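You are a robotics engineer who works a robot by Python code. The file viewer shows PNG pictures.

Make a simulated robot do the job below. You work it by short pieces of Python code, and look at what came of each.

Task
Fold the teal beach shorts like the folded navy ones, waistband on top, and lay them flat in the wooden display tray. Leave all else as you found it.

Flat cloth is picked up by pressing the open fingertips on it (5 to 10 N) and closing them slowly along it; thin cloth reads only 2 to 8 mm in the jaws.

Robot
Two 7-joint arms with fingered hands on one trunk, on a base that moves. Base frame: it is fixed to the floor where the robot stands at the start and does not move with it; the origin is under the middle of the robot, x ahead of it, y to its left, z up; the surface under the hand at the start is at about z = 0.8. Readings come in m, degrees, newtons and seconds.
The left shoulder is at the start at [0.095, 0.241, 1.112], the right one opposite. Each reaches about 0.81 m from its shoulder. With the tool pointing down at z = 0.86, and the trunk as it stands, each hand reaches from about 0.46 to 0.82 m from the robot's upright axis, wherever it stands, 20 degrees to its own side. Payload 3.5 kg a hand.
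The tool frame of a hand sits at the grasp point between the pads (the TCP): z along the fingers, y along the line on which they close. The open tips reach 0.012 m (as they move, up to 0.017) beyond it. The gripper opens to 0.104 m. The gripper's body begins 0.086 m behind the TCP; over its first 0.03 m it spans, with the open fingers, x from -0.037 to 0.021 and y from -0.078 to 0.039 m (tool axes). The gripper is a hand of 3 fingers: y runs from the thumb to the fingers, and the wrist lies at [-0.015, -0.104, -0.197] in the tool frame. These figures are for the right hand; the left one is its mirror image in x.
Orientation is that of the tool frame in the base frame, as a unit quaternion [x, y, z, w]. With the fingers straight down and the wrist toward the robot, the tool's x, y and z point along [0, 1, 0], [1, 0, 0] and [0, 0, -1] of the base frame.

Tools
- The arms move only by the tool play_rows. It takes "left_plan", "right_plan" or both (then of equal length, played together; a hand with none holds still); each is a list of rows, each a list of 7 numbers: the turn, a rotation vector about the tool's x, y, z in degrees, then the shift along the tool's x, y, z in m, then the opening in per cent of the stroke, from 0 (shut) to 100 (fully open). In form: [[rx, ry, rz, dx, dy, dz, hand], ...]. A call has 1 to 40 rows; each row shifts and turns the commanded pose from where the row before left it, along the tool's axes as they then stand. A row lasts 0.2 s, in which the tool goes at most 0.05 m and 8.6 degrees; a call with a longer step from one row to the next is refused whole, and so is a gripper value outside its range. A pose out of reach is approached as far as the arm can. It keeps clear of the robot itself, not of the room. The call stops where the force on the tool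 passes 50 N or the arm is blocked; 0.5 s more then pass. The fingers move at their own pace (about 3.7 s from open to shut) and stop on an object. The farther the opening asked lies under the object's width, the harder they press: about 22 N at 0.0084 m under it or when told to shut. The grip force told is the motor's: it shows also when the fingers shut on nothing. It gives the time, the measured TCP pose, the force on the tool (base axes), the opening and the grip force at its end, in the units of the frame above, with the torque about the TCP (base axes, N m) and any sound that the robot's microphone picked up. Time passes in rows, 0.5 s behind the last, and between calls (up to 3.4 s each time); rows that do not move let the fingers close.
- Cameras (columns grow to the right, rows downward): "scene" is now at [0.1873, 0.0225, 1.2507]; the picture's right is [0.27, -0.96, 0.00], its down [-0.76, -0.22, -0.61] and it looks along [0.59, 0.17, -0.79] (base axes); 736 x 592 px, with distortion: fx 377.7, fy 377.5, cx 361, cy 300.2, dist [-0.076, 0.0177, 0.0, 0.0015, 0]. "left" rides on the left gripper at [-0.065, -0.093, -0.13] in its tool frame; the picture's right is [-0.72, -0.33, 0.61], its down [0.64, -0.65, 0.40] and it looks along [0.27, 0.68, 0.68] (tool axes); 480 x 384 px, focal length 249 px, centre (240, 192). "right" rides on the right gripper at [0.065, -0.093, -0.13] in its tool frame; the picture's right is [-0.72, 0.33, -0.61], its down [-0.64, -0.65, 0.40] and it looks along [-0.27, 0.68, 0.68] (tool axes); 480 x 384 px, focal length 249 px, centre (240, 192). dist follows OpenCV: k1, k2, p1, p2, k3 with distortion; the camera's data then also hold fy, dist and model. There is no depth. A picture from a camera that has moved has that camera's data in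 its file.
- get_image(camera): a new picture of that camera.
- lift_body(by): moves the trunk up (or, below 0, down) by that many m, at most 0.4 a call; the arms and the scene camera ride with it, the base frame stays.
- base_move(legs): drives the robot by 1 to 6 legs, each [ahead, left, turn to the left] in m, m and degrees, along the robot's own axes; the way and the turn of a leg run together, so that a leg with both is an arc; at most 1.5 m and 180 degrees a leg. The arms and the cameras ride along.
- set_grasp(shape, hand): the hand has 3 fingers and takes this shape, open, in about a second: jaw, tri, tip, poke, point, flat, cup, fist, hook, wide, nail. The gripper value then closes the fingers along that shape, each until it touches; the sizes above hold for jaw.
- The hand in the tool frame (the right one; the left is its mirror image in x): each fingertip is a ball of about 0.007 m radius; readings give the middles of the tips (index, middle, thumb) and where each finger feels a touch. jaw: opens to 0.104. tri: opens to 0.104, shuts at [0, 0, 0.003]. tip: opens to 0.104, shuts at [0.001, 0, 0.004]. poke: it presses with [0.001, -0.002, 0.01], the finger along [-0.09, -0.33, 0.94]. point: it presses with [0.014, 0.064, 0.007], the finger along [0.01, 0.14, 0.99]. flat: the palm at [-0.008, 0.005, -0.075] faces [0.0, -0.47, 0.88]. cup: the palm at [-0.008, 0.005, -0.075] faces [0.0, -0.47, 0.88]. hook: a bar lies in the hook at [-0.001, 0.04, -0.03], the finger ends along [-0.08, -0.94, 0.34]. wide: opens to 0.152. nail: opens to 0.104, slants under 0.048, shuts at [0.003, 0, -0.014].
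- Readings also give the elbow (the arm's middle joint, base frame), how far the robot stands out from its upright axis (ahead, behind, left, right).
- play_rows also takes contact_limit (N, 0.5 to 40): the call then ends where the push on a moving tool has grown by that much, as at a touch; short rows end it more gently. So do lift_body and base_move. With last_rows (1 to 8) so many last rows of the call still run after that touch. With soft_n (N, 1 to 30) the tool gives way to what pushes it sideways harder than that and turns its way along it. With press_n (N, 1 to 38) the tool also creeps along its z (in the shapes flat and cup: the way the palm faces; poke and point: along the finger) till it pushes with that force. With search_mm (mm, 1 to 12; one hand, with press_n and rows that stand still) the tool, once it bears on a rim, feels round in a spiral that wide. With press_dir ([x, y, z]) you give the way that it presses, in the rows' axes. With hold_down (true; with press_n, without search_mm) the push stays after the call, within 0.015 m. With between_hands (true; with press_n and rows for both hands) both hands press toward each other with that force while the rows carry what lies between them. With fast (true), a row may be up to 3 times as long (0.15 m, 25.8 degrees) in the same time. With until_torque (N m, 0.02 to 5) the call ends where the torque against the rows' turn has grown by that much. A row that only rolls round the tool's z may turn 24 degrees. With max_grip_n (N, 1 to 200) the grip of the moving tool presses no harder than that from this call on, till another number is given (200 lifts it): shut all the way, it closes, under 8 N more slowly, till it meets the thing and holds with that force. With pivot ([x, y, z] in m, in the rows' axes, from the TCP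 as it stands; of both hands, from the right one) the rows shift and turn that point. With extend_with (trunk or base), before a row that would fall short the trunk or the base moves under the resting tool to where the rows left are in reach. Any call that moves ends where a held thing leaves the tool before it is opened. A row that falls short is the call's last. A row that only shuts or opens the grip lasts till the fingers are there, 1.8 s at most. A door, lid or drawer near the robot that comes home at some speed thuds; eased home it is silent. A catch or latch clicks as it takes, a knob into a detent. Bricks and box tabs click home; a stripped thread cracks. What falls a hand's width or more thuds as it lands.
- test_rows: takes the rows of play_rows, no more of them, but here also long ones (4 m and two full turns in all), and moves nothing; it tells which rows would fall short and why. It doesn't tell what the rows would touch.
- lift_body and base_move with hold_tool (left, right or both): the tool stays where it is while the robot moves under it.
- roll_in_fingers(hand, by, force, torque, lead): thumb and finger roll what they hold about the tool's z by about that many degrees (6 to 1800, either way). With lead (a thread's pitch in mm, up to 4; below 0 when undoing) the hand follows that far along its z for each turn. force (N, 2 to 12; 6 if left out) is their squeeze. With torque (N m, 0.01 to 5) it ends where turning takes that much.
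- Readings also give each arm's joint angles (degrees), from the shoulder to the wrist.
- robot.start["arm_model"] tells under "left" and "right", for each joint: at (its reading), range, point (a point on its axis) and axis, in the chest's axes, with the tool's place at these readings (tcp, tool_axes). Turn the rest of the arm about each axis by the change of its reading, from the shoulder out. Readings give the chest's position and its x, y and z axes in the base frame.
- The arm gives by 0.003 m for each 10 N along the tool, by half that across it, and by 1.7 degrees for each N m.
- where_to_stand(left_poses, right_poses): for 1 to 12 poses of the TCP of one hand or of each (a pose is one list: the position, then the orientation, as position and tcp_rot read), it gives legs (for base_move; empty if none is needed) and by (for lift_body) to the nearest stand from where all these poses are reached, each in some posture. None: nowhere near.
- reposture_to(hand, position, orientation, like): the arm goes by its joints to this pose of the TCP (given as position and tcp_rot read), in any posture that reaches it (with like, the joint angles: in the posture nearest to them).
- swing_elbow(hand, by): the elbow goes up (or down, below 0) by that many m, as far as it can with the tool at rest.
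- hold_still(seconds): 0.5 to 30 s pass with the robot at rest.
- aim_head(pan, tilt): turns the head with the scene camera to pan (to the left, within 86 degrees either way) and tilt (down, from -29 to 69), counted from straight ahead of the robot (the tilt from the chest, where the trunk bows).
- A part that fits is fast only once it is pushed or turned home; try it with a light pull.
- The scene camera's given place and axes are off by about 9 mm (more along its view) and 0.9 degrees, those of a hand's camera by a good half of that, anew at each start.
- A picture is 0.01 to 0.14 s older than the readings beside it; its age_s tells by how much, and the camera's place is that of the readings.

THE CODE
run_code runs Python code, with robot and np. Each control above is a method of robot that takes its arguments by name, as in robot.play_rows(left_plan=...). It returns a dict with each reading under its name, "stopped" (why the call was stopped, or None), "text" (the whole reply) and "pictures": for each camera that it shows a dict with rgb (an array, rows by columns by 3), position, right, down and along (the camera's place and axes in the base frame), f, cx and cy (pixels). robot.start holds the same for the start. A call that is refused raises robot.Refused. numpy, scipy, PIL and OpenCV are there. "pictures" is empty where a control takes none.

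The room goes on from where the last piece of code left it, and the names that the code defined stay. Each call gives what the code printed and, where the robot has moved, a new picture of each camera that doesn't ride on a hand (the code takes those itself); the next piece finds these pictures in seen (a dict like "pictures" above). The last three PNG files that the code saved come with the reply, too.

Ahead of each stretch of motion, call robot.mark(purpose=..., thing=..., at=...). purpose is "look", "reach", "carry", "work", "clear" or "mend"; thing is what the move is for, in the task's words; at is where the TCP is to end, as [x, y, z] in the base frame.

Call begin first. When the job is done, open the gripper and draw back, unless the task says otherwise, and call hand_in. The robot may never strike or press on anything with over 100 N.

Request:
begin()

```text
The code runs in /workdir/runs/start0.
time_s: 0.0
left_position: [0.3321, 0.4595, 0.9751]
left_tcp_rot: [0.707, 0.707, 0.0, -0.001]
left_contact_force: [0.0, 0.0, 0.0]
left_moment: [0.0, 0.0, 0.0]
left_opening: 0.1037
left_grasp_force: 0.1
left_shape: jaw
left_fingertips: [[-0.0059, 0.0584, 0.0035], [0.0111, 0.0593, 0.0041], [0.0001, -0.0587, 0.0014]]
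left_joint angles: [-14.3, 54.6, 68.0, 135.1, 79.3, -100.8, 11.5]
left_elbow: [0.037, 0.502, 0.97]
right_position: [0.5672, 0.0003, 0.9564]
right_tcp_rot: [0.707, 0.707, 0.0, 0.0]
right_contact_force: [0.0, 0.0, 0.0]
right_moment: [0.0, 0.0, 0.0]
right_opening: 0.1035
right_grasp_force: 0.0
right_shape: jaw
right_fingertips: [[0.0062, 0.0582, 0.0035], [-0.0111, 0.0589, 0.0039], [0.0002, -0.0583, 0.0023]]
right_joint angles: [93.6, 11.7, -71.9, 95.4, 46.0, -98.4, 72.9]
right_elbow: [0.394, -0.275, 1.076]
trunk travel left (down, up): [-0.21, 0.544]
robot x, y, heading: [-0.0025, -0.0027, 0.0]
stands out: [0.64, 0.24, 0.57, 0.34]
chest position: [0.0758, 0.0, 1.1162]
chest axes: [[0.9776, 0.0, -0.2106], [0.0, 1.0, 0.0], [0.2106, 0.0, 0.9776]]
head pan, tilt: [15.8, 52.3]
at 0 s; pictures: scene
```

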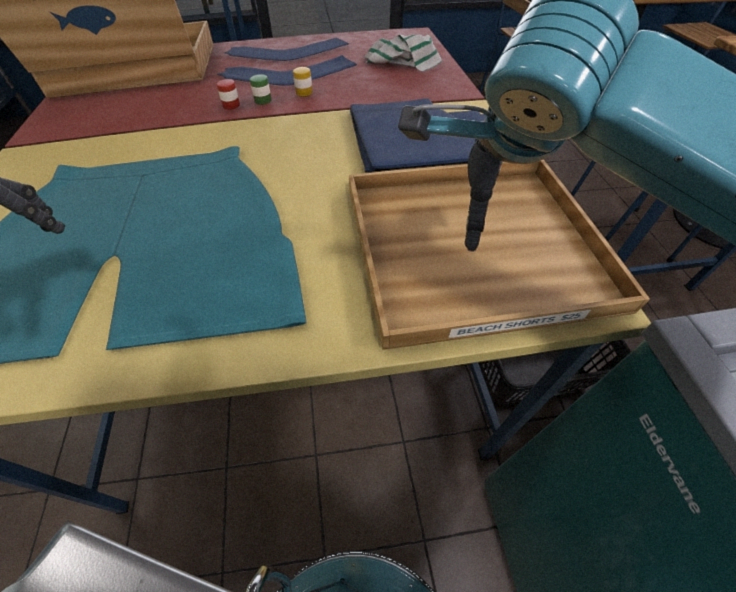

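```python
import numpy as np, cv2, json
from PIL import Image
print(robot.start.keys())
for k,v in robot.start.items():
    if k not in('pictures','text'): print(k, v)
pics={}
for c in ['scene','left','right']:
    r=robot.get_image(camera=c)
    p=r['pictures'][c]; pics[c]=p
    print(c,{k:v for k,v in p.items() if k!='rgb'})
    Image.fromarray(p['rgb']).resize((p['rgb'].shape[1]*2,p['rgb'].shape[0]*2),Image.LANCZOS).save(f'{c}.png')
```

```text
dict_keys(['stopped', 'text', 'time_s', 'left_position', 'left_tcp_rot', 'left_contact_force', 'left_moment', 'left_opening', 'left_grasp_force', 'left_shape', 'left_fingertips', 'left_joint angles', 'left_elbow', 'right_position', 'right_tcp_rot', 'right_contact_force', 'right_moment', 'right_opening', 'right_grasp_force', 'right_shape', 'right_fingertips', 'right_joint angles', 'right_elbow', 'trunk travel left (down, up)', 'robot x, y, heading', 'stands out', 'chest position', 'chest axes', 'head pan, tilt', 'pictures', 'arm_model'])
stopped None
time_s 0.0
left_position [0.3321, 0.4595, 0.9751]
left_tcp_rot [0.707, 0.707, 0.0, -0.001]
left_contact_force [0.0, 0.0, 0.0]
left_moment [0.0, 0.0, 0.0]
left_opening 0.1037
left_grasp_force 0.1
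left_shape jaw
left_fingertips [[-0.0059, 0.0584, 0.0035], [0.0111, 0.0593, 0.0041], [0.0001, -0.0587, 0.0014]]
left_joint angles [-14.3, 54.6, 68.0, 135.1, 79.3, -100.8, 11.5]
left_elbow [0.037, 0.502, 0.97]
right_position [0.5672, 0.0003, 0.9564]
right_tcp_rot [0.707, 0.707, 0.0, 0.0]
right_contact_force [0.0, 0.0, 0.0]
right_moment [0.0, 0.0, 0.0]
right_opening 0.1035
right_grasp_force 0.0
right_shape jaw
right_fingertips [[0.0062, 0.0582, 0.0035], [-0.0111, 0.0589, 0.0039], [0.0002, -0.0583, 0.0023]]
right_joint angles [93.6, 11.7, -71.9, 95.4, 46.0, -98.4, 72.9]
right_elbow [0.394, -0.275, 1.076]
trunk travel left (down, up) [-0.21, 0.544]
robot x, y, heading [-0.0025, -0.0027, 0.0]
stands out [0.64, 0.24, 0.57, 0.34]
chest position [0.0758, 0.0, 1.1162]
chest axes [[0.9776, 0.0, -0.2106], [0.0, 1.0, 0.0], [0.2106, 0.0, 0.9776]]
head pan, tilt [15.8, 52.3]
arm_model {'left': {'at': [-14.28, 54.57, 68.04, 135.09, 79.34, -100.82, 11.48], 'range': [[-66.0, 170.0], [-23.0, 147.0], [-147.0, 147.0], [2.0, 144.0], [-164.0, 164.0], [-115.0, 115.0], [-172.0, 172.0]], 'point': [[0.02, 0.1735, 0.0], [0.02, 0.2405, 0.0], [0.0071, 0.3142, -0.0508], [-0.0073, 0.5017, -0.151], [0.0445, 0.5116, -0.0737], [0.137, 0.4742, 0.0872], [0.1785, 0.4743, 0.0512]], 'axis': [[0.0, -1.0, 0.0], [0.9691, 0.0, -0.2466], [0.1429, -0.8149, 0.5617], [0.8236, -0.2168, -0.524], [-0.4887, 0.1976, -0.8498], [-0.1304, -0.9796, -0.1528], [-0.7556, -0.0016, 0.6551]], 'slides': [False, False, False, False, False, False, False], 'tcp': [0.2804, 0.4595, -0.0839], 'tool_axes': [[0.0, 1.0, 0.0025], [0.9779, -0.0006, 0.2092], [0.2092, 0.0025, -0.9779]]}, 'right': {'at': [93.64, 11.67, -71.92, 95.36, 45.96, -98.38, 72.94], 'range': [[-66.0, 170.0], [-23.0, 147.0], [-147.0, 147.0], [2.0, 144.0], [-164.0, 164.0], [-115.0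, 115.0], [-172.0, 172.0]], 'point': [[0.02, -0.1735, 0.0], [0.02, -0.2405, 0.0], [0.1084, -0.2588, 0.0056], [0.3197, -0.2748, 0.028], [0.3553, -0.1938, 0.0587], [0.3704, -0.0147, 0.1182], [0.412, -0.0147, 0.0822]], 'axis': [[0.0, -1.0, 0.0], [0.0634, 0.0, -0.998], [0.9774, -0.2022, 0.0621], [-0.1229, -0.3039, 0.9447], [0.0801, 0.9458, 0.3147], [0.6256, -0.2935, 0.7228], [0.756, -0.0003, -0.6545]], 'slides': [False, False, False, False, False, False, False], 'tcp': [0.514, 0.0003, -0.0527], 'tool_axes': [[0.0003, 1.0, -0.0001], [0.9777, -0.0003, 0.2099], [0.2099, -0.0001, -0.9777]]}}
scene {'position': array([0.1873, 0.0225, 1.2507]), 'right': array([ 0.2719, -0.9623,  0.    ]), 'down': array([-0.7612, -0.2151, -0.6117]), 'along': array([ 0.5887,  0.1664, -0.7911]), 'f': 377.7, 'cx': 361.0, 'cy': 300.2, 'fy': 377.5, 'dist': array([-0.076 ,  0.0177,  0.    ,  0.0015,  0.    ]), 'model': 'radial', 'age_s': 0.04}
left {'position': array([0.2392, 0.3949, 1.104 ]), 'right': array([-0.3273, -0.7181, -0.6142]), 'down': array([-0.6528,  0.6417, -0.4025]), 'along': array([ 0.6833,  0.2692, -0.6788]), 'f': 249.3, 'cx': 240.0, 'cy': 192.0, 'age_s': 0.026}
right {'position': array([0.4737, 0.0649, 1.0851]), 'right': array([ 0.3262, -0.7188,  0.6139]), 'down': array([-0.6529, -0.641 , -0.4036]), 'along': array([ 0.6836, -0.2692, -0.6784]), 'f': 249.3, 'cx': 240.0, 'cy': 192.0, 'age_s': 0.041}
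at 0 s; pictures: scene.png, left.png, right.png
```

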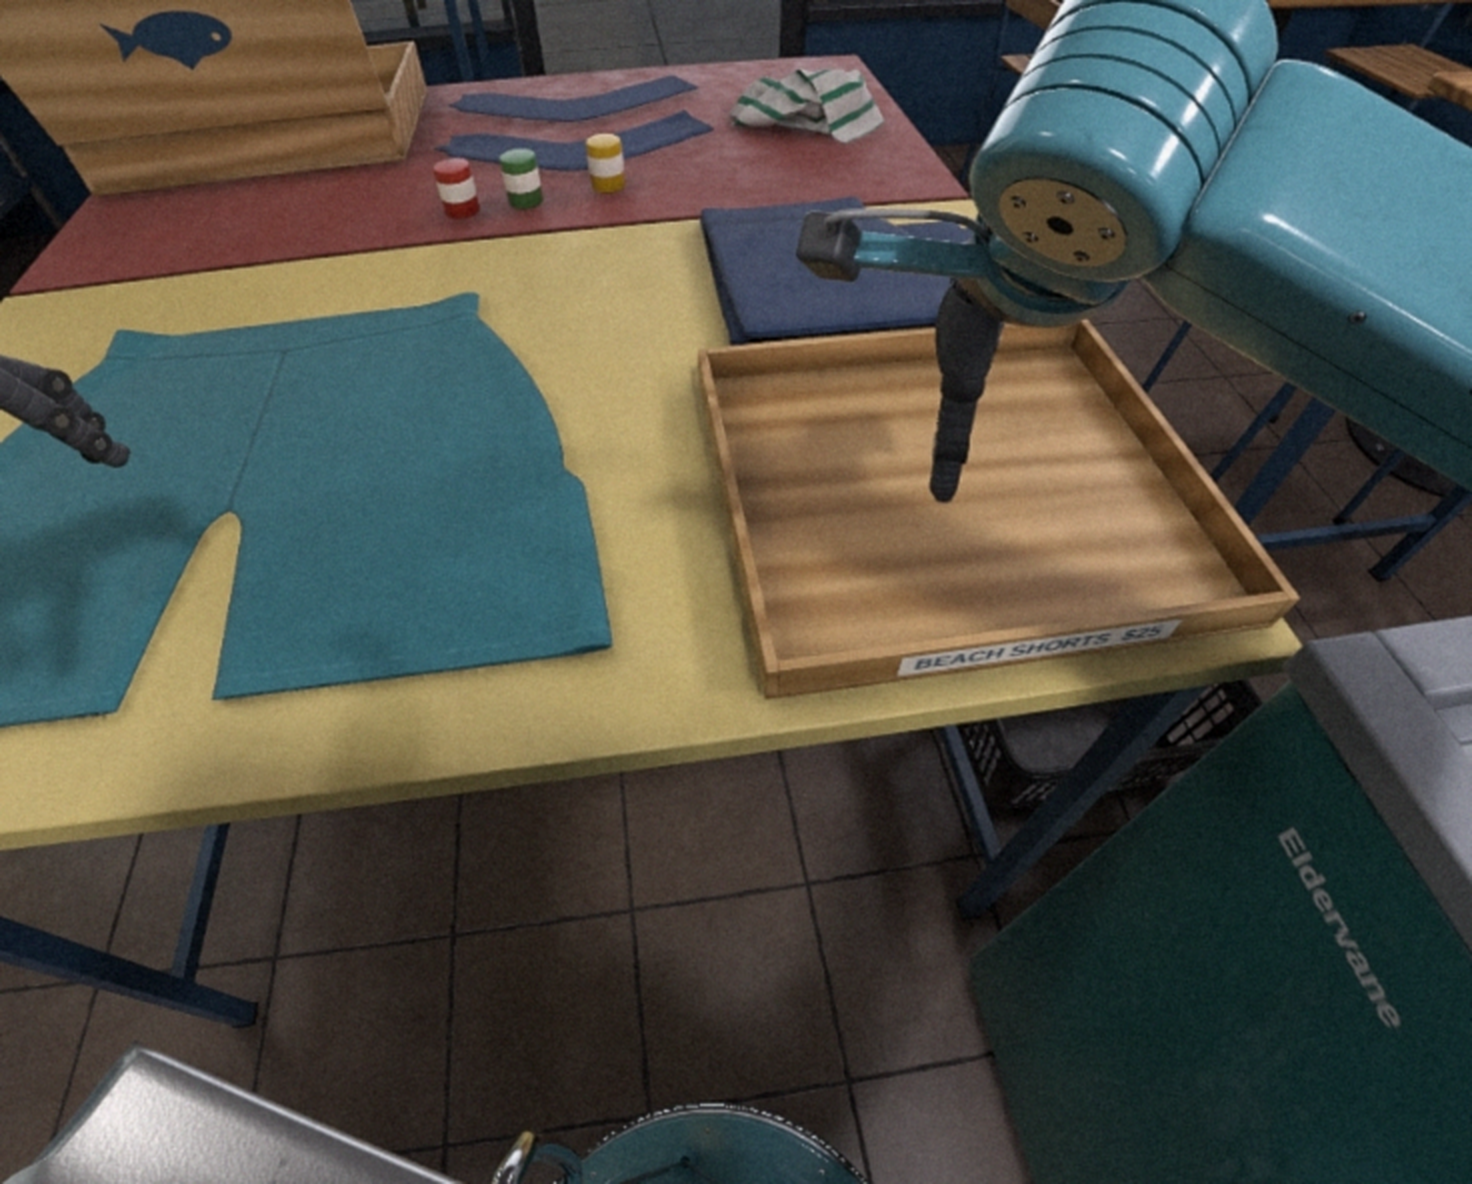

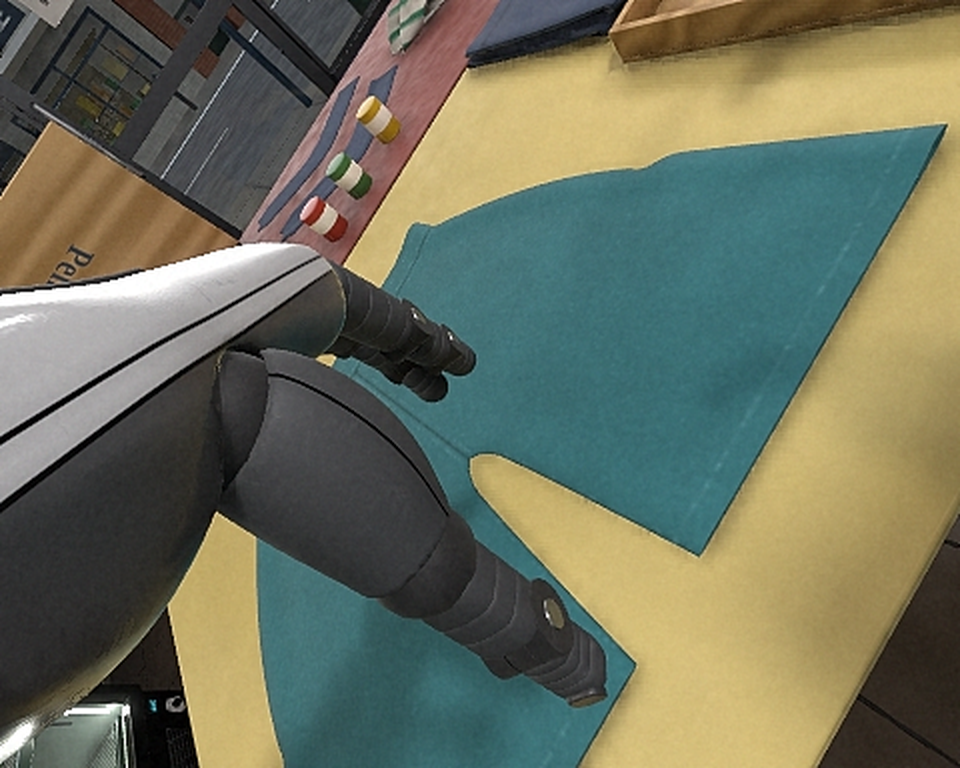

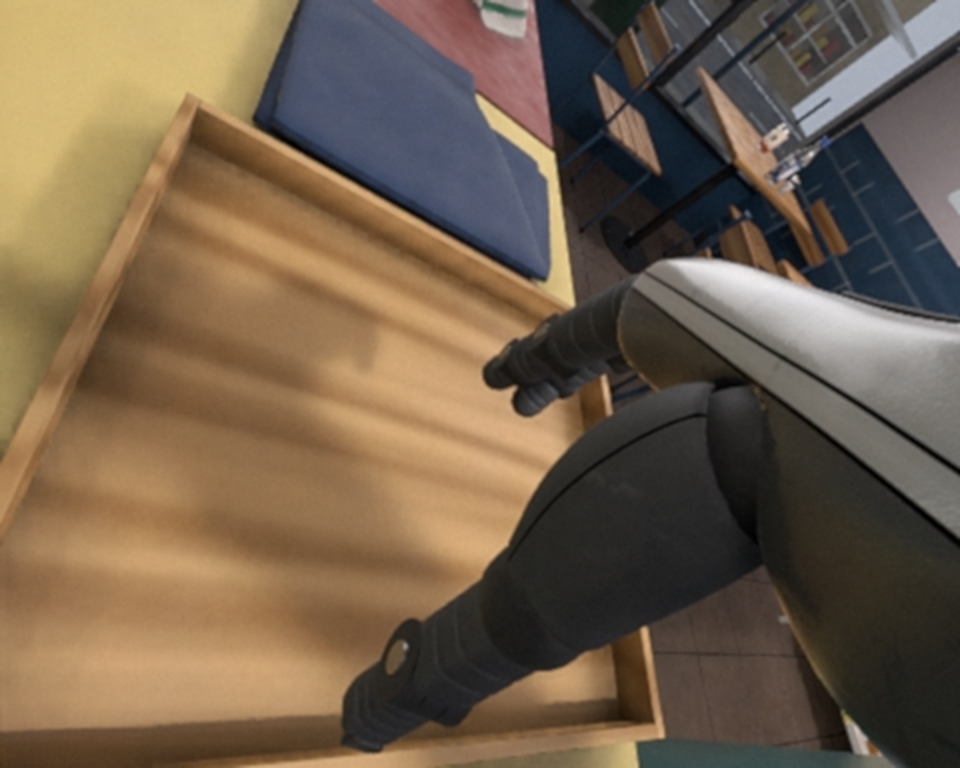

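```python
def proj(p,P):
    P=np.asarray(P,float); d=P-p['position']
    x=d@p['right']; y=d@p['down']; z=d@p['along']
    z=np.where(z<1e-3,np.nan,z)
    x=x/z;y=y/z
    if 'dist' in p and p['dist'] is not None:
        k1,k2,p1,p2,k3=p['dist']; r2=x*x+y*y
        g=1+k1*r2+k2*r2**2+k3*r2**3
        x,y=x*g+2*p1*x*y+p2*(r2+2*x*x), y*g+p1*(r2+2*y*y)+2*p2*x*y
    return np.stack([p['f']*x+p['cx'],p.get('fy',p['f'])*y+p['cy']],-1)
def ray(p,uv):
    K=np.array([[p['f'],0,p['cx']],[0,p.get('fy',p['f']),p['cy']],[0,0,1]])
    d=np.array(p['dist']) if 'dist' in p and p['dist'] is not None else np.zeros(5)
    xy=cv2.undistortPointsIter(np.array(uv,float).reshape(-1,1,2),K,d,None,None,(3,50,1e-9)).reshape(-1,2)
    return xy[:,:1]*p['right']+xy[:,1:]*p['down']+p['along']
def back(p,uv,z=0.8):
    r=ray(p,uv); t=(z-p['position'][2])/r[:,2]
    return p['position']+r*t[:,None]
def tri(p1,uv1,p2,uv2):
    a=ray(p1,[uv1])[0];b=ray(p2,[uv2])[0]
    t=np.linalg.lstsq(np.stack([a,-b],1),p2['position']-p1['position'],rcond=None)[0]
    A=p1['position']+a*t[0];B=p2['position']+b*t[1]
    return (A+B)/2,np.linalg.norm(A-B)
def top(p,z=0.8,xr=(0.2,1.1),yr=(-0.35,0.95),s=1000,grid=True):
    xs=np.arange(xr[1],xr[0],-1/s); ys=np.arange(yr[1],yr[0],-1/s)
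    X,Y=np.meshgrid(xs,ys,indexing='ij')
    uv=proj(p,np.stack([X,Y,np.full_like(X,z)],-1)).astype(np.float32)
    uv=np.nan_to_num(uv,nan=-100)
    im=cv2.remap(p['rgb'],uv[...,0],uv[...,1],cv2.INTER_CUBIC)
    if grid:
        for x in np.arange(np.ceil(xr[0]*10)/10,xr[1],0.1):
            r=int(round((xr[1]-x)*s)); 
            if r<im.shape[0]: im[r,:]=im[r,:]*0.6+100
            cv2.putText(im,f'{x:.1f}',(2,r-2),0,0.5,(255,255,255),1)
        for y in np.arange(np.ceil(yr[0]*10)/10,yr[1],0.1):
            c=int(round((yr[1]-y)*s)); 
            if c<im.shape[1]: im[:,c]=im[:,c]*0.6+100
            cv2.putText(im,f'{y:.1f}',(c+2,14),0,0.5,(255,255,255),1)
    return im
for c in pics: Image.fromarray(top(pics[c])).save(f'top_{c}.png')
print(tri(pics['scene'],(611/2,646/2),pics['left'],(946/2,125/2)))
print(tri(pics['scene'],(214/2,698/2),pics['left'],(700/2,555/2)))
print(tri(pics['scene'],(118/2,711/2),pics['left'],(636/2,663/2)))
print(tri(pics['scene'],(478/2,293/2),pics['left'],(412/2,224/2)))
print('tray', tri(pics['scene'],(699/2,352/2),pics['right'],(190/2,94/2)))
print('tray', tri(pics['scene'],(1298/2,597/2),pics['right'],(663/2,738/2)))
print('tray', tri(pics['scene'],(699/2,352/2),pics['left'],(610/2,35/2)))
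```

```text
(array([0.45281008, 0.18081902, 0.80255864]), np.float64(0.011048793736151098))
(array([0.33533322, 0.44372362, 0.79514157]), np.float64(0.012896723716744208))
(array([0.30628001, 0.50870551, 0.7940339 ]), np.float64(0.012077111865077508))
(array([0.87265468, 0.50478111, 0.79425987]), np.float64(0.009430522455187764))
tray (array([0.65206731, 0.17156813, 0.92206315]), np.float64(0.0008397268244264361))
tray (array([ 0.59389244, -0.2758164 ,  0.8413917 ]), np.float64(0.02045096300140334))
tray (array([0.77509403, 0.21091778, 0.82797338]), np.float64(0.012790591756240201))
at 0 s; pictures: top_scene.png, top_left.png, top_right.png
```

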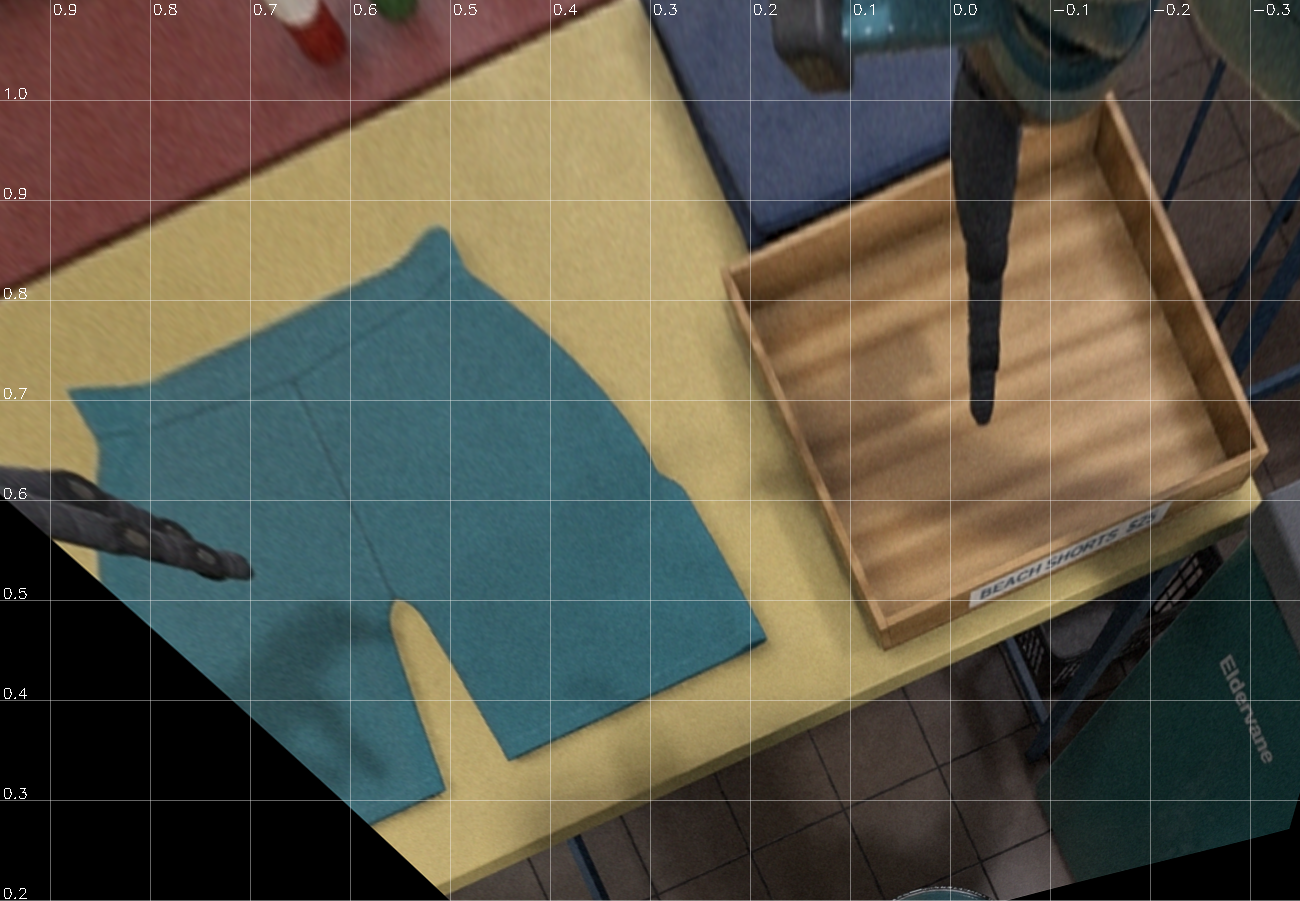

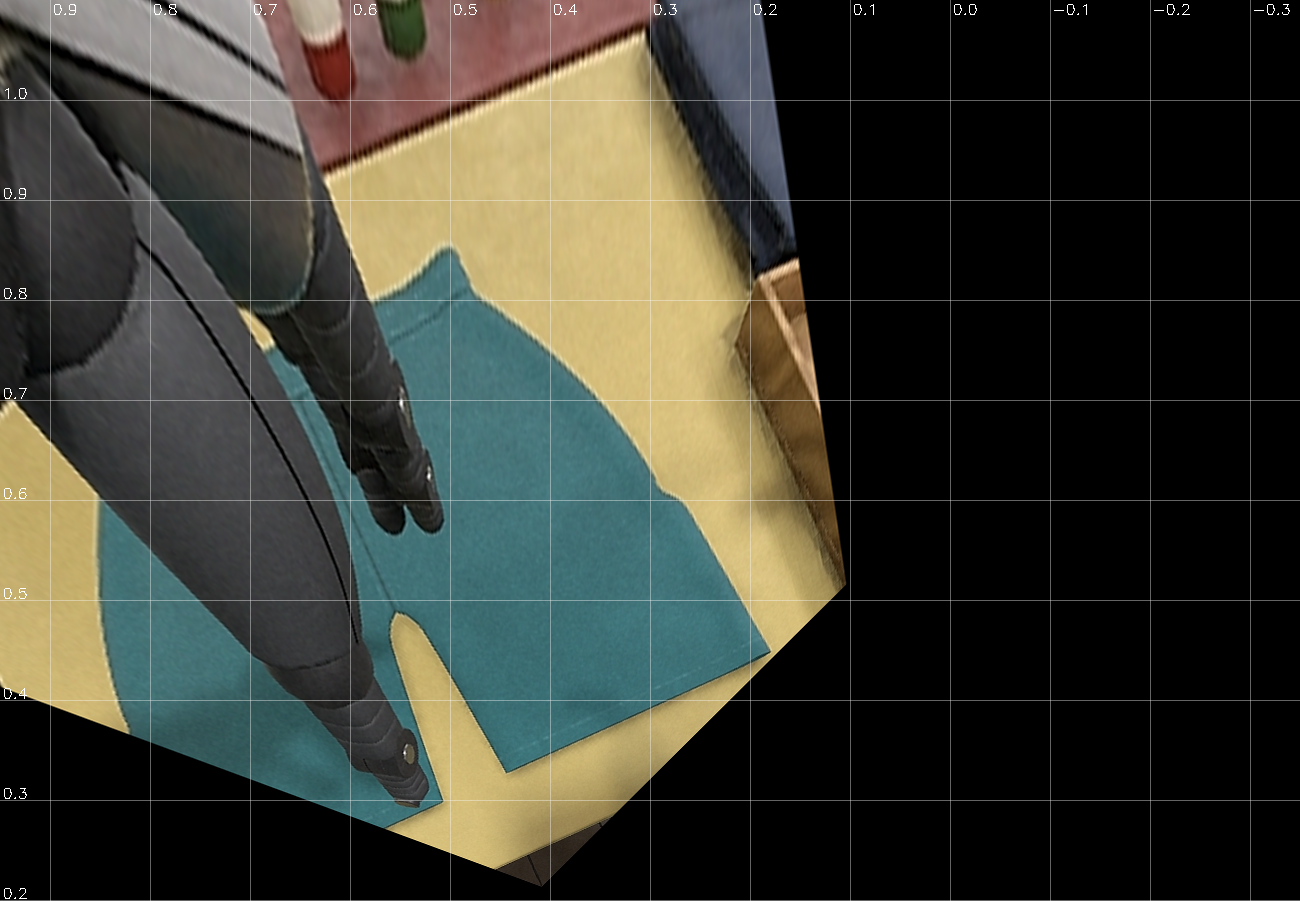

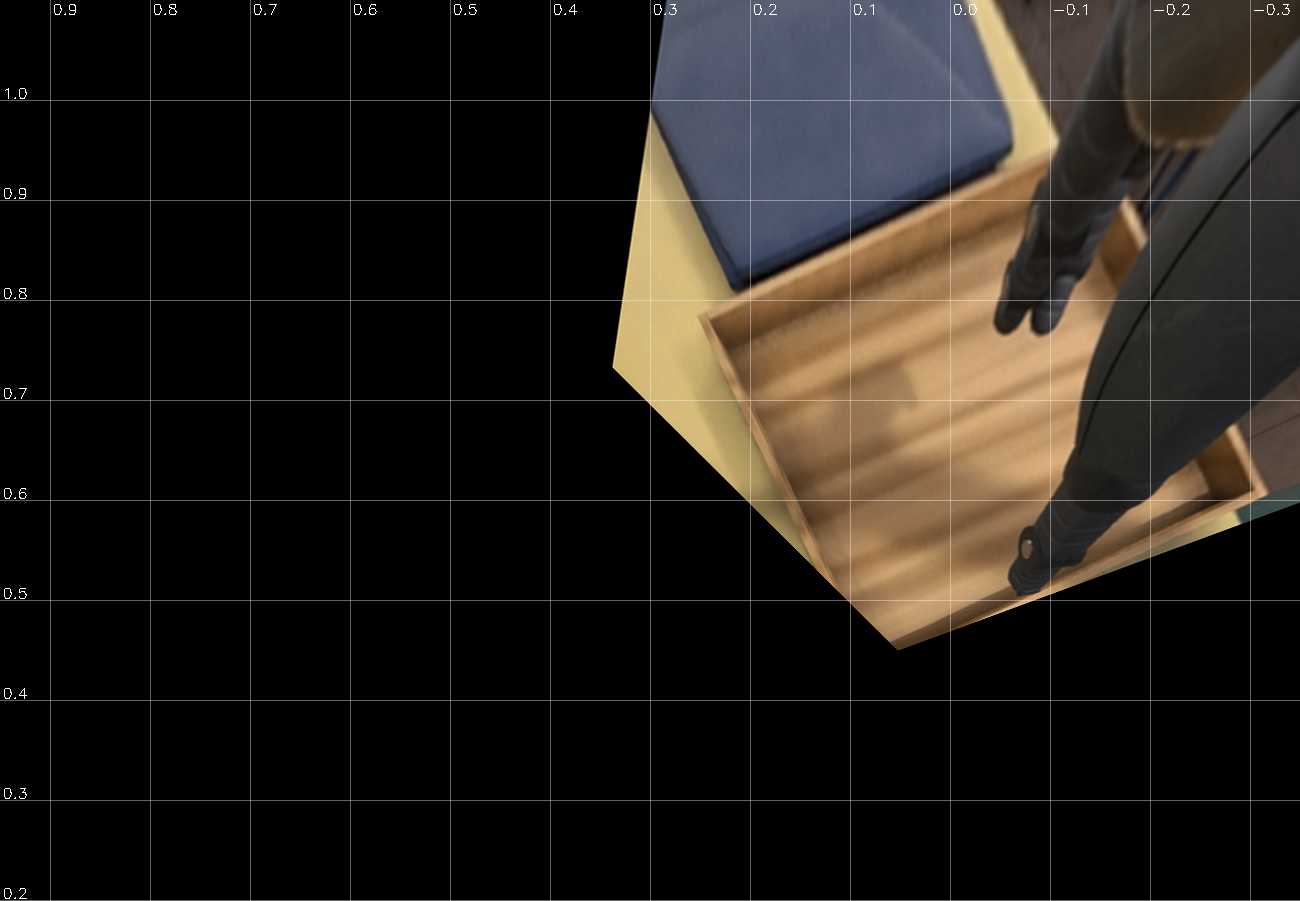

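```python
def crop(p,box,s,name,gamma=0.6):
    im=p['rgb'][box[1]:box[3],box[0]:box[2]].astype(float)/255
    im=(im**gamma*255).astype(np.uint8)
    Image.fromarray(im).resize((im.shape[1]*s,im.shape[0]*s),Image.BICUBIC).save(name)
crop(pics['right'],(110,0,310,160),6,'a.png')
crop(pics['scene'],(335,85,515,190),7,'b.png')
crop(pics['left'],(215,0,335,50),10,'c.png',0.5)
```

```text
at 0 s; pictures: a.png, b.png, c.png
```

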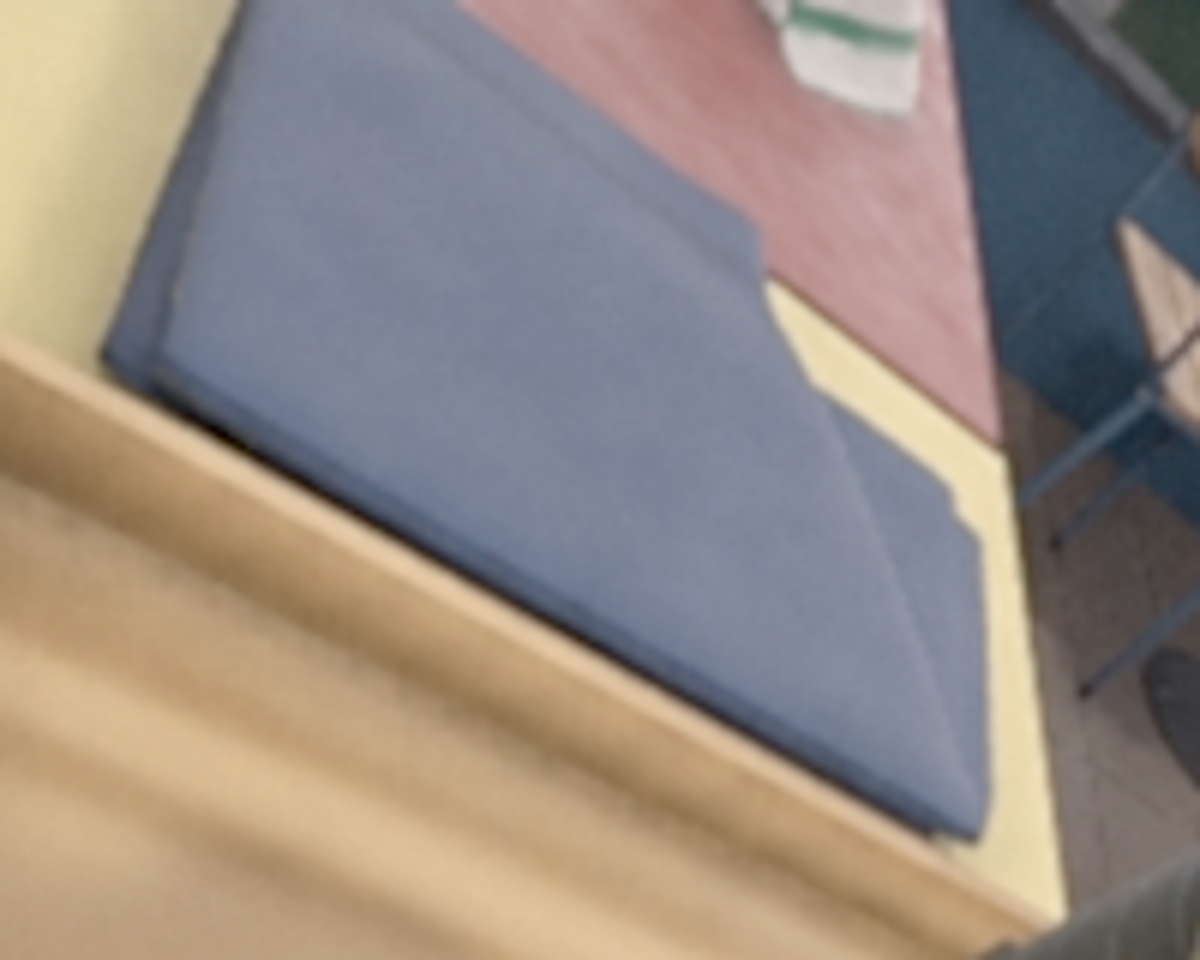

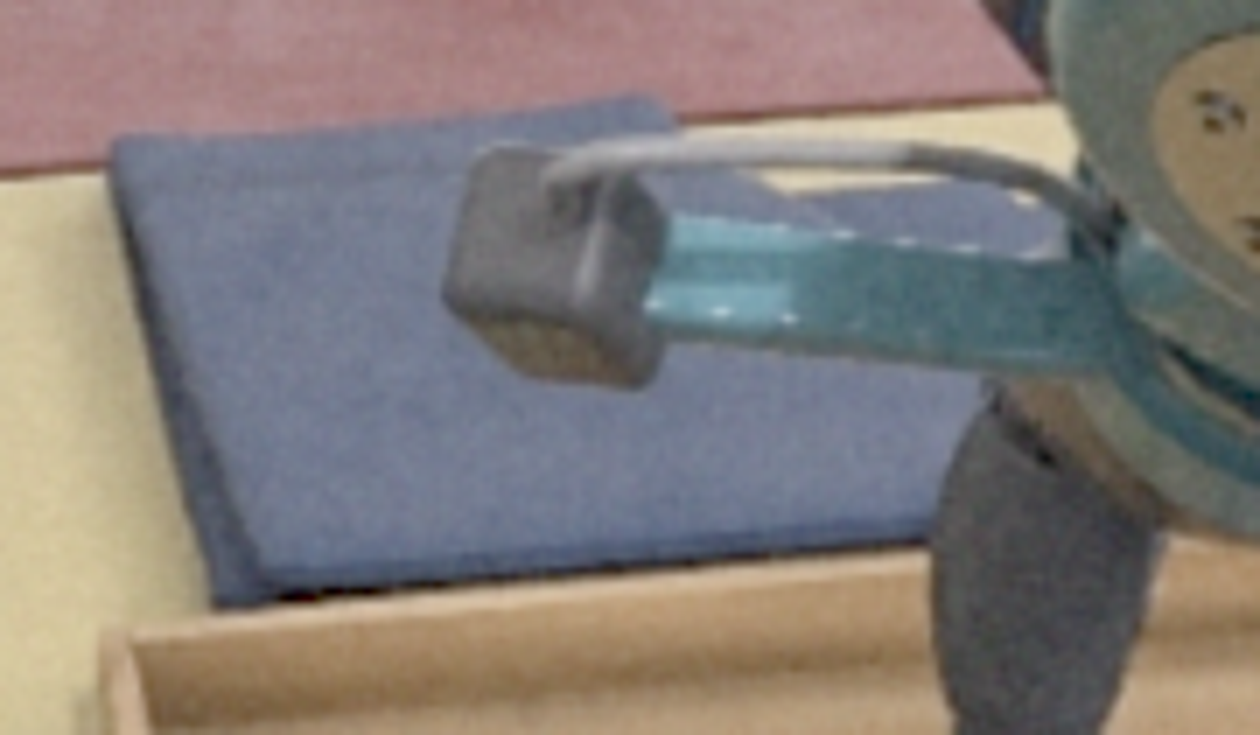

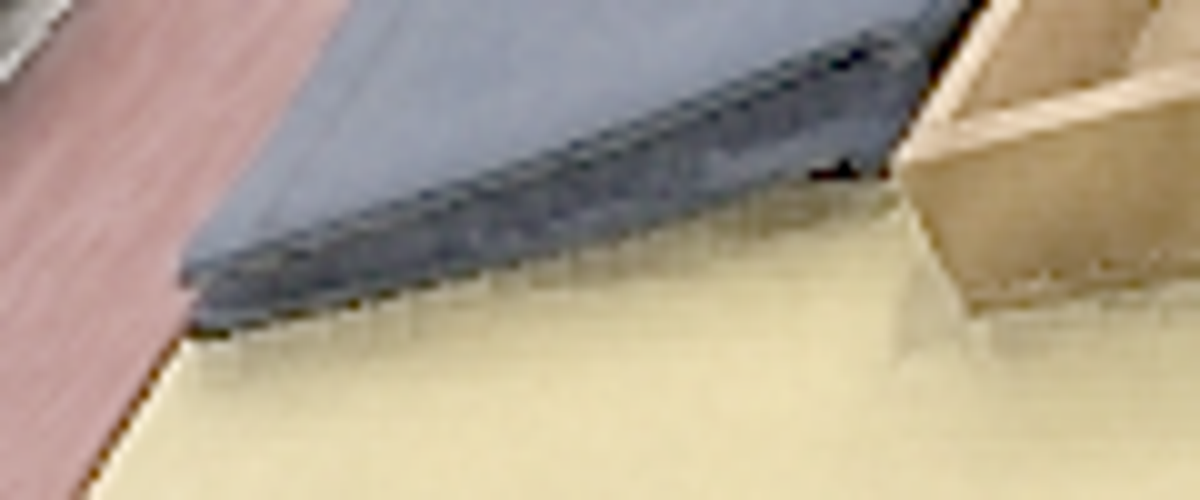

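```python
robot.mark(purpose='look',thing='teal beach shorts',at=[0.3321,0.4595,0.9751])
r=robot.aim_head(pan=58,tilt=50)
print(r['text'])
p=r['pictures'].get('scene') or robot.get_image(camera='scene')['pictures']['scene']
pics['scene2']=p
print({k:v for k,v in p.items() if k!='rgb'})
def save(p,name,s=2,gamma=0.8):
    im=((p['rgb']/255.)**gamma*255).astype(np.uint8)
    Image.fromarray(im).resize((int(im.shape[1]*s),int(im.shape[0]*s)),Image.LANCZOS).save(name)
save(p,'s.png')
TH=np.radians(25.0)
U=np.array([np.cos(TH),np.sin(TH),0]);V=np.array([-np.sin(TH),np.cos(TH),0]);Z=np.array([0,0,1.])
def W(u,v,z): return np.asarray(u)[...,None]*U+np.asarray(v)[...,None]*V+np.asarray(z)[...,None]*Z
def T(P): P=np.asarray(P); return np.stack([P@U,P@V,P@Z],-1)
def topT(p,z=0.8,ur=(0.3,1.2),vr=(-0.6,0.8),s=1000,grid=0.1,gamma=0.8):
    us=np.arange(ur[1],ur[0],-1/s); vs=np.arange(vr[1],vr[0],-1/s)
    A,B=np.meshgrid(us,vs,indexing='ij')
    P=W(A,B,np.full_like(A,z))
    uv=proj(p,P).astype(np.float32)
    d=P-p['position']; c=(d@p['along'])/np.linalg.norm(d,axis=-1)
    uv[c<0.5]=-100
    uv=np.nan_to_num(uv,nan=-100)
    im=cv2.remap(((p['rgb']/255.)**gamma*255).astype(np.uint8),uv[...,0],uv[...,1],cv2.INTER_CUBIC)
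    if grid:
        for x in np.arange(np.ceil(ur[0]/grid)*grid,ur[1],grid):
            r=int(round((ur[1]-x)*s)); 
            if r<im.shape[0]: im[r,:]=im[r,:]*0.7+70
            cv2.putText(im,f'{x:.2f}',(2,r-2),0,0.5,(255,255,255),1)
        for y in np.arange(np.ceil(vr[0]/grid)*grid,vr[1],grid):
            c=int(round((vr[1]-y)*s)); 
            if c<im.shape[1]: im[:,c]=im[:,c]*0.7+70
            cv2.putText(im,f'{y:.2f}',(c+2,14),0,0.5,(255,255,255),1)
    return im
Image.fromarray(topT(p)).save('t.png')
Image.fromarray(topT(p,z=0,ur=(-0.6,1.2),vr=(-0.6,1.6),s=500,grid=0.2,gamma=0.5)).save('f.png')
```

```text
time_s: 1.5
left_position: [0.3321, 0.4595, 0.9751]
left_tcp_rot: [0.707, 0.707, 0.0, -0.001]
left_contact_force: [0.0, -0.1, 0.0]
left_moment: [0.01, -0.01, 0.01]
left_opening: 0.1037
left_grasp_force: 0.1
left_shape: jaw
left_fingertips: [[-0.0059, 0.0584, 0.0035], [0.0111, 0.0593, 0.0041], [0.0001, -0.0587, 0.0014]]
left_joint angles: [-14.3, 54.6, 68.0, 135.1, 79.3, -100.8, 11.5]
left_elbow: [0.037, 0.502, 0.97]
right_position: [0.5672, 0.0003, 0.9564]
right_tcp_rot: [0.707, 0.707, 0.0, 0.0]
right_contact_force: [-0.2, -0.1, 0.1]
right_moment: [0.0, -0.03, 0.0]
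right_opening: 0.1035
right_grasp_force: 0.1
right_shape: jaw
right_fingertips: [[0.0062, 0.0582, 0.0035], [-0.0111, 0.0589, 0.0039], [0.0002, -0.0583, 0.0023]]
right_joint angles: [93.6, 11.7, -71.9, 95.4, 46.0, -98.4, 72.9]
right_elbow: [0.394, -0.275, 1.076]
trunk travel left (down, up): [-0.21, 0.544]
robot x, y, heading: [-0.0025, -0.0027, 0.0]
stands out: [0.64, 0.24, 0.57, 0.34]
chest position: [0.0758, 0.0, 1.1162]
chest axes: [[0.9776, 0.0, -0.2106], [0.0, 1.0, 0.0], [0.2106, 0.0, 0.9776]]
head pan, tilt: [57.9, 49.9]
{'position': array([0.153 , 0.0723, 1.2541]), 'right': array([ 0.8476, -0.5307,  0.    ]), 'down': array([-0.4062, -0.6487, -0.6436]), 'along': array([ 0.3415,  0.5455, -0.7654]), 'f': 377.7, 'cx': 361.0, 'cy': 300.2, 'fy': 377.5, 'dist': array([-0.076 ,  0.0177,  0.    ,  0.0015,  0.    ]), 'model': 'radial', 'age_s': 0.033}
at 1 s; pictures: scene, s.png, t.png, f.png
```

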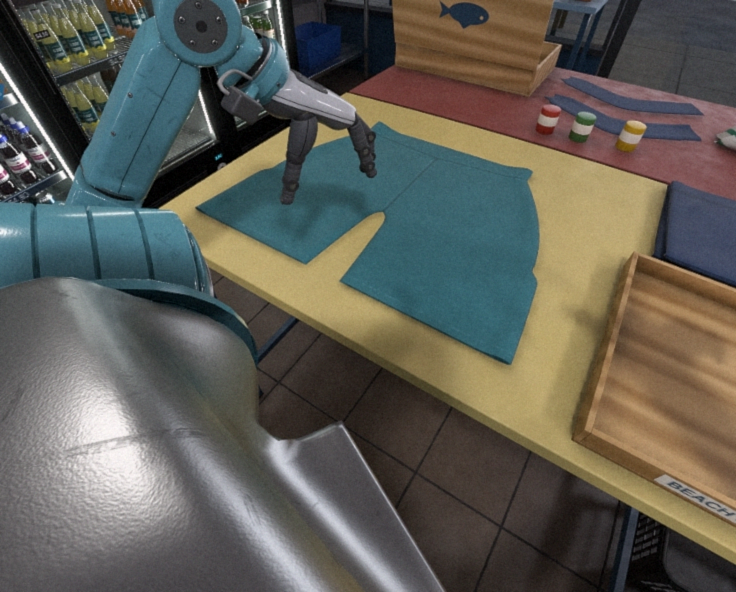

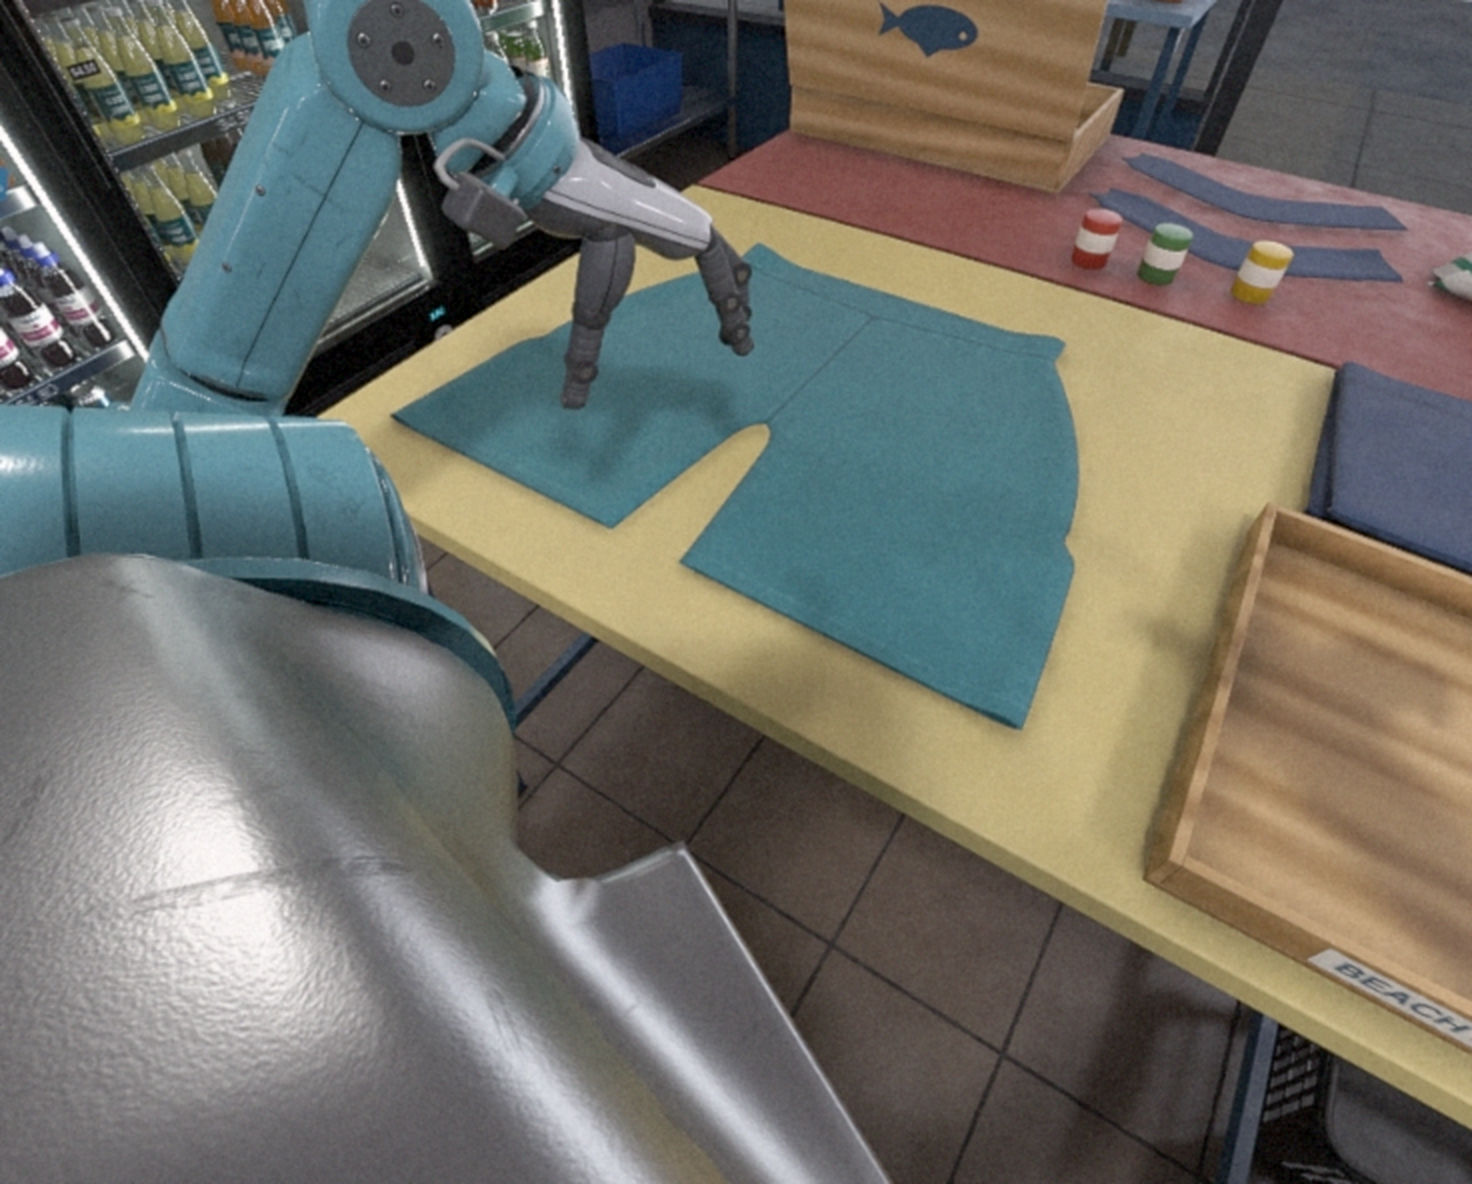

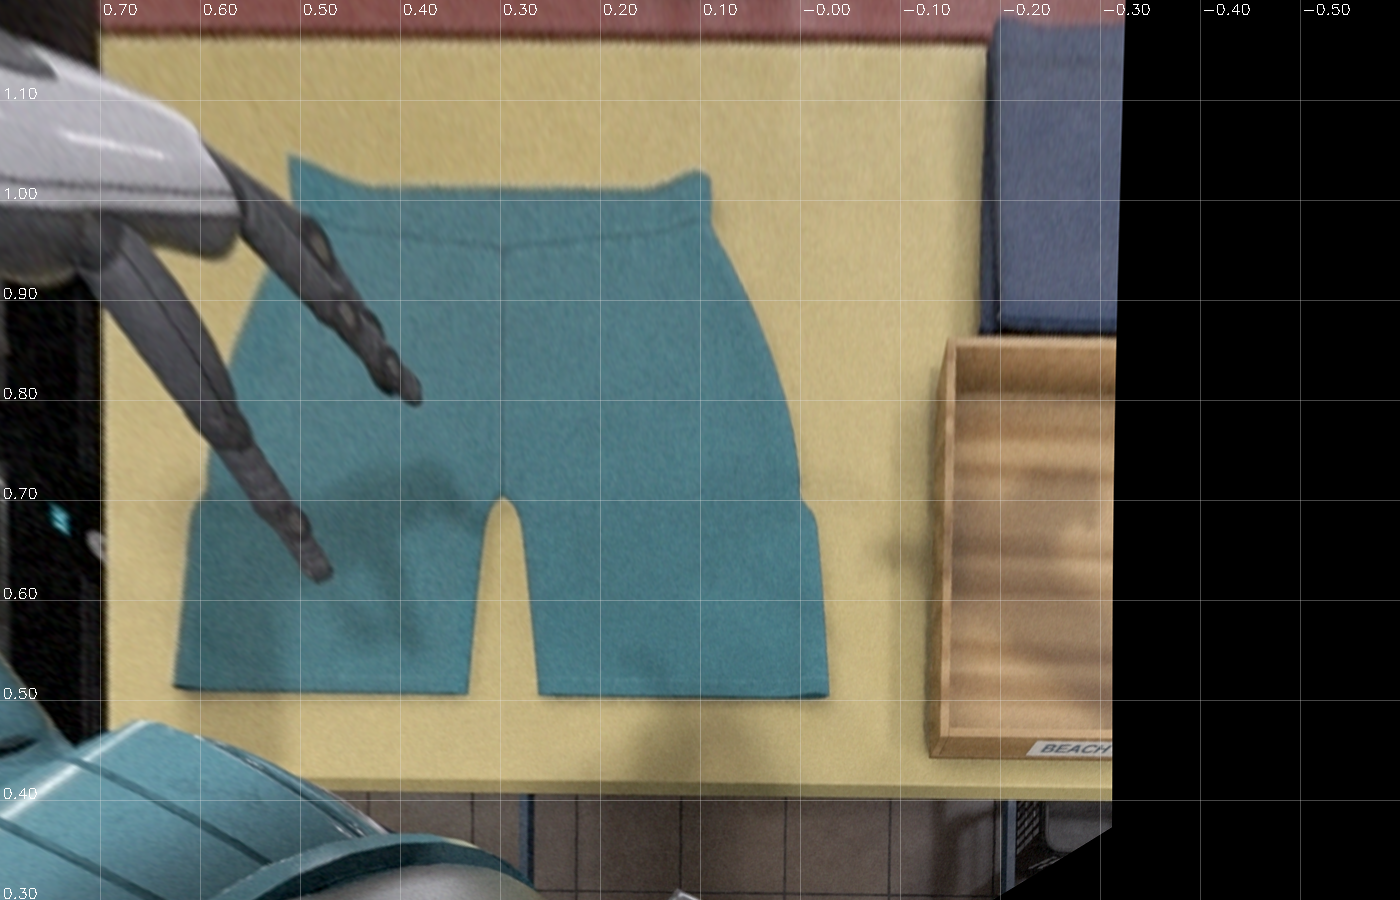

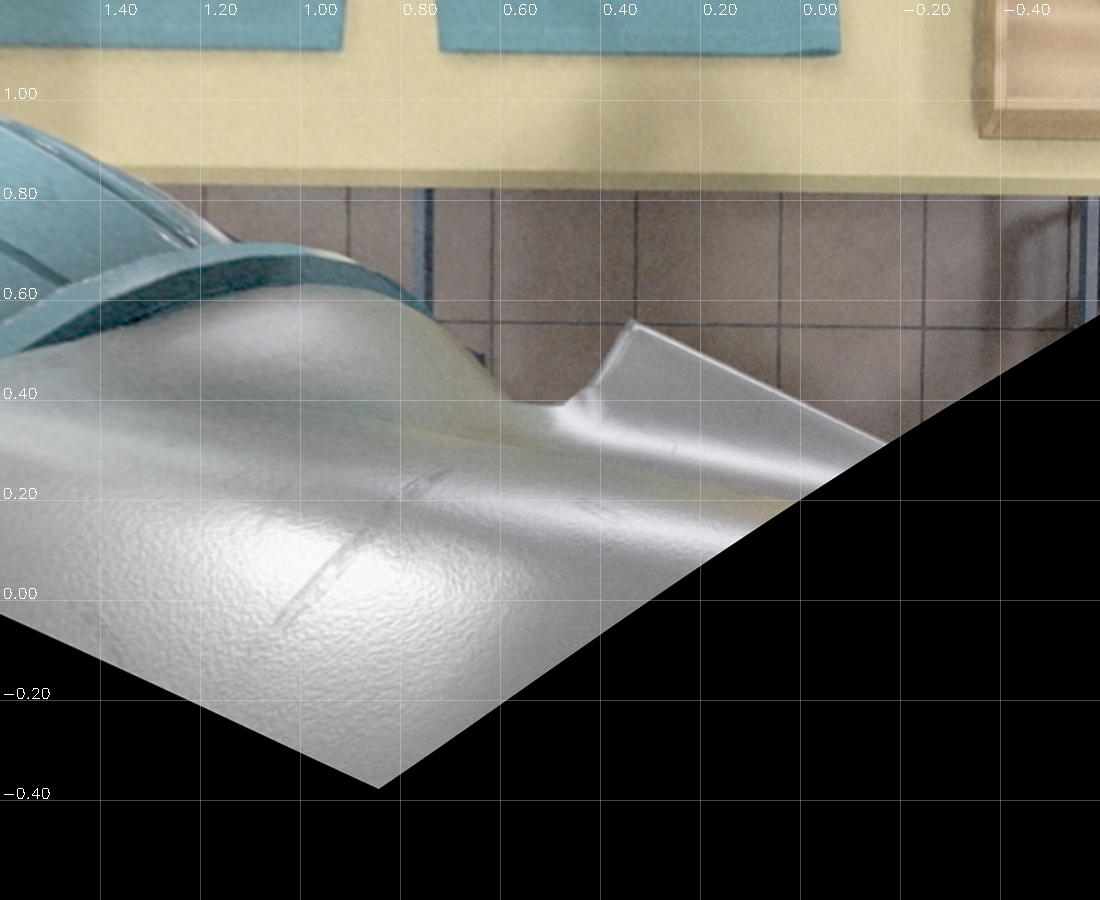

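```python
from scipy.spatial.transform import Rotation as Rot
print('fridge base',T(back(pics['scene2'],[(320/2,415/2),(450/2,340/2),(600/2,190/2)],0)))
print('table feet',T(back(pics['scene'],[(250/2,1020/2),(970/2,915/2),(972/2,965/2)],0)))
print('cooler',T(back(pics['scene'],[(1300/2,645/2),(1472/2,620/2),(1472/2,920/2)],0.6)))
def tipsW(r,h):
    R=Rot.from_quat(r[h+'_tcp_rot']); return np.array(r[h+'_position'])+R.apply(np.array(r[h+'_fingertips']))
S=robot.start
def sheet(items,name,half=14,s=10,cols=5):
    tiles=[]
    for lab,p,uv in items:
        u0,v0=int(round(uv[0]))-half,int(round(uv[1]))-half
        pad=np.pad(((p['rgb']/255.)**0.6*255).astype(np.uint8),((50,50),(50,50),(0,0)))
        t=cv2.resize(pad[v0+50:v0+50+2*half,u0+50:u0+50+2*half],None,fx=s,fy=s,interpolation=cv2.INTER_CUBIC)
        c=(int((uv[0]-u0+0.5)*s),int((uv[1]-v0+0.5)*s))
        cv2.drawMarker(t,c,(255,0,0),cv2.MARKER_CROSS,12,1)
        cv2.putText(t,f'{lab} {uv[0]:.1f},{uv[1]:.1f}',(3,14),0,0.45,(255,255,255),1)
        t[-1]=0;t[:,-1]=0
        tiles.append(t)
    while len(tiles)%cols: tiles.append(np.zeros_like(tiles[0]))
    Image.fromarray(np.vstack([np.hstack(tiles[i:i+cols]) for i in range(0,len(tiles),cols)])).save(name)
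items=[]
for c,h in [('scene','left'),('scene','right'),('scene2','left'),('left','left'),('right','right')]:
    for i,uv in enumerate(proj(pics[c],tipsW(S,h))):
        if 0<uv[0]<pics[c]['rgb'].shape[1]: items.append((f'{c}-{h[0]}{i}',pics[c],uv))
sheet(items,'a.png',half=20,s=7)
```

```text
fridge base [[1.01023773 1.90292338 0.        ]
 [1.48623065 1.87402762 0.        ]
 [2.65809875 2.22386398 0.        ]]
table feet [[ 0.45416979  0.62351113  0.        ]
 [ 0.43910434 -0.50405893  0.        ]
 [ 0.36596995 -0.48119709  0.        ]]
cooler [[ 0.51569998 -0.74577737  0.6       ]
 [ 0.512212   -0.97255121  0.6       ]
 [ 0.2277382  -0.7215472   0.6       ]]
at 1 s; pictures: a.png
```

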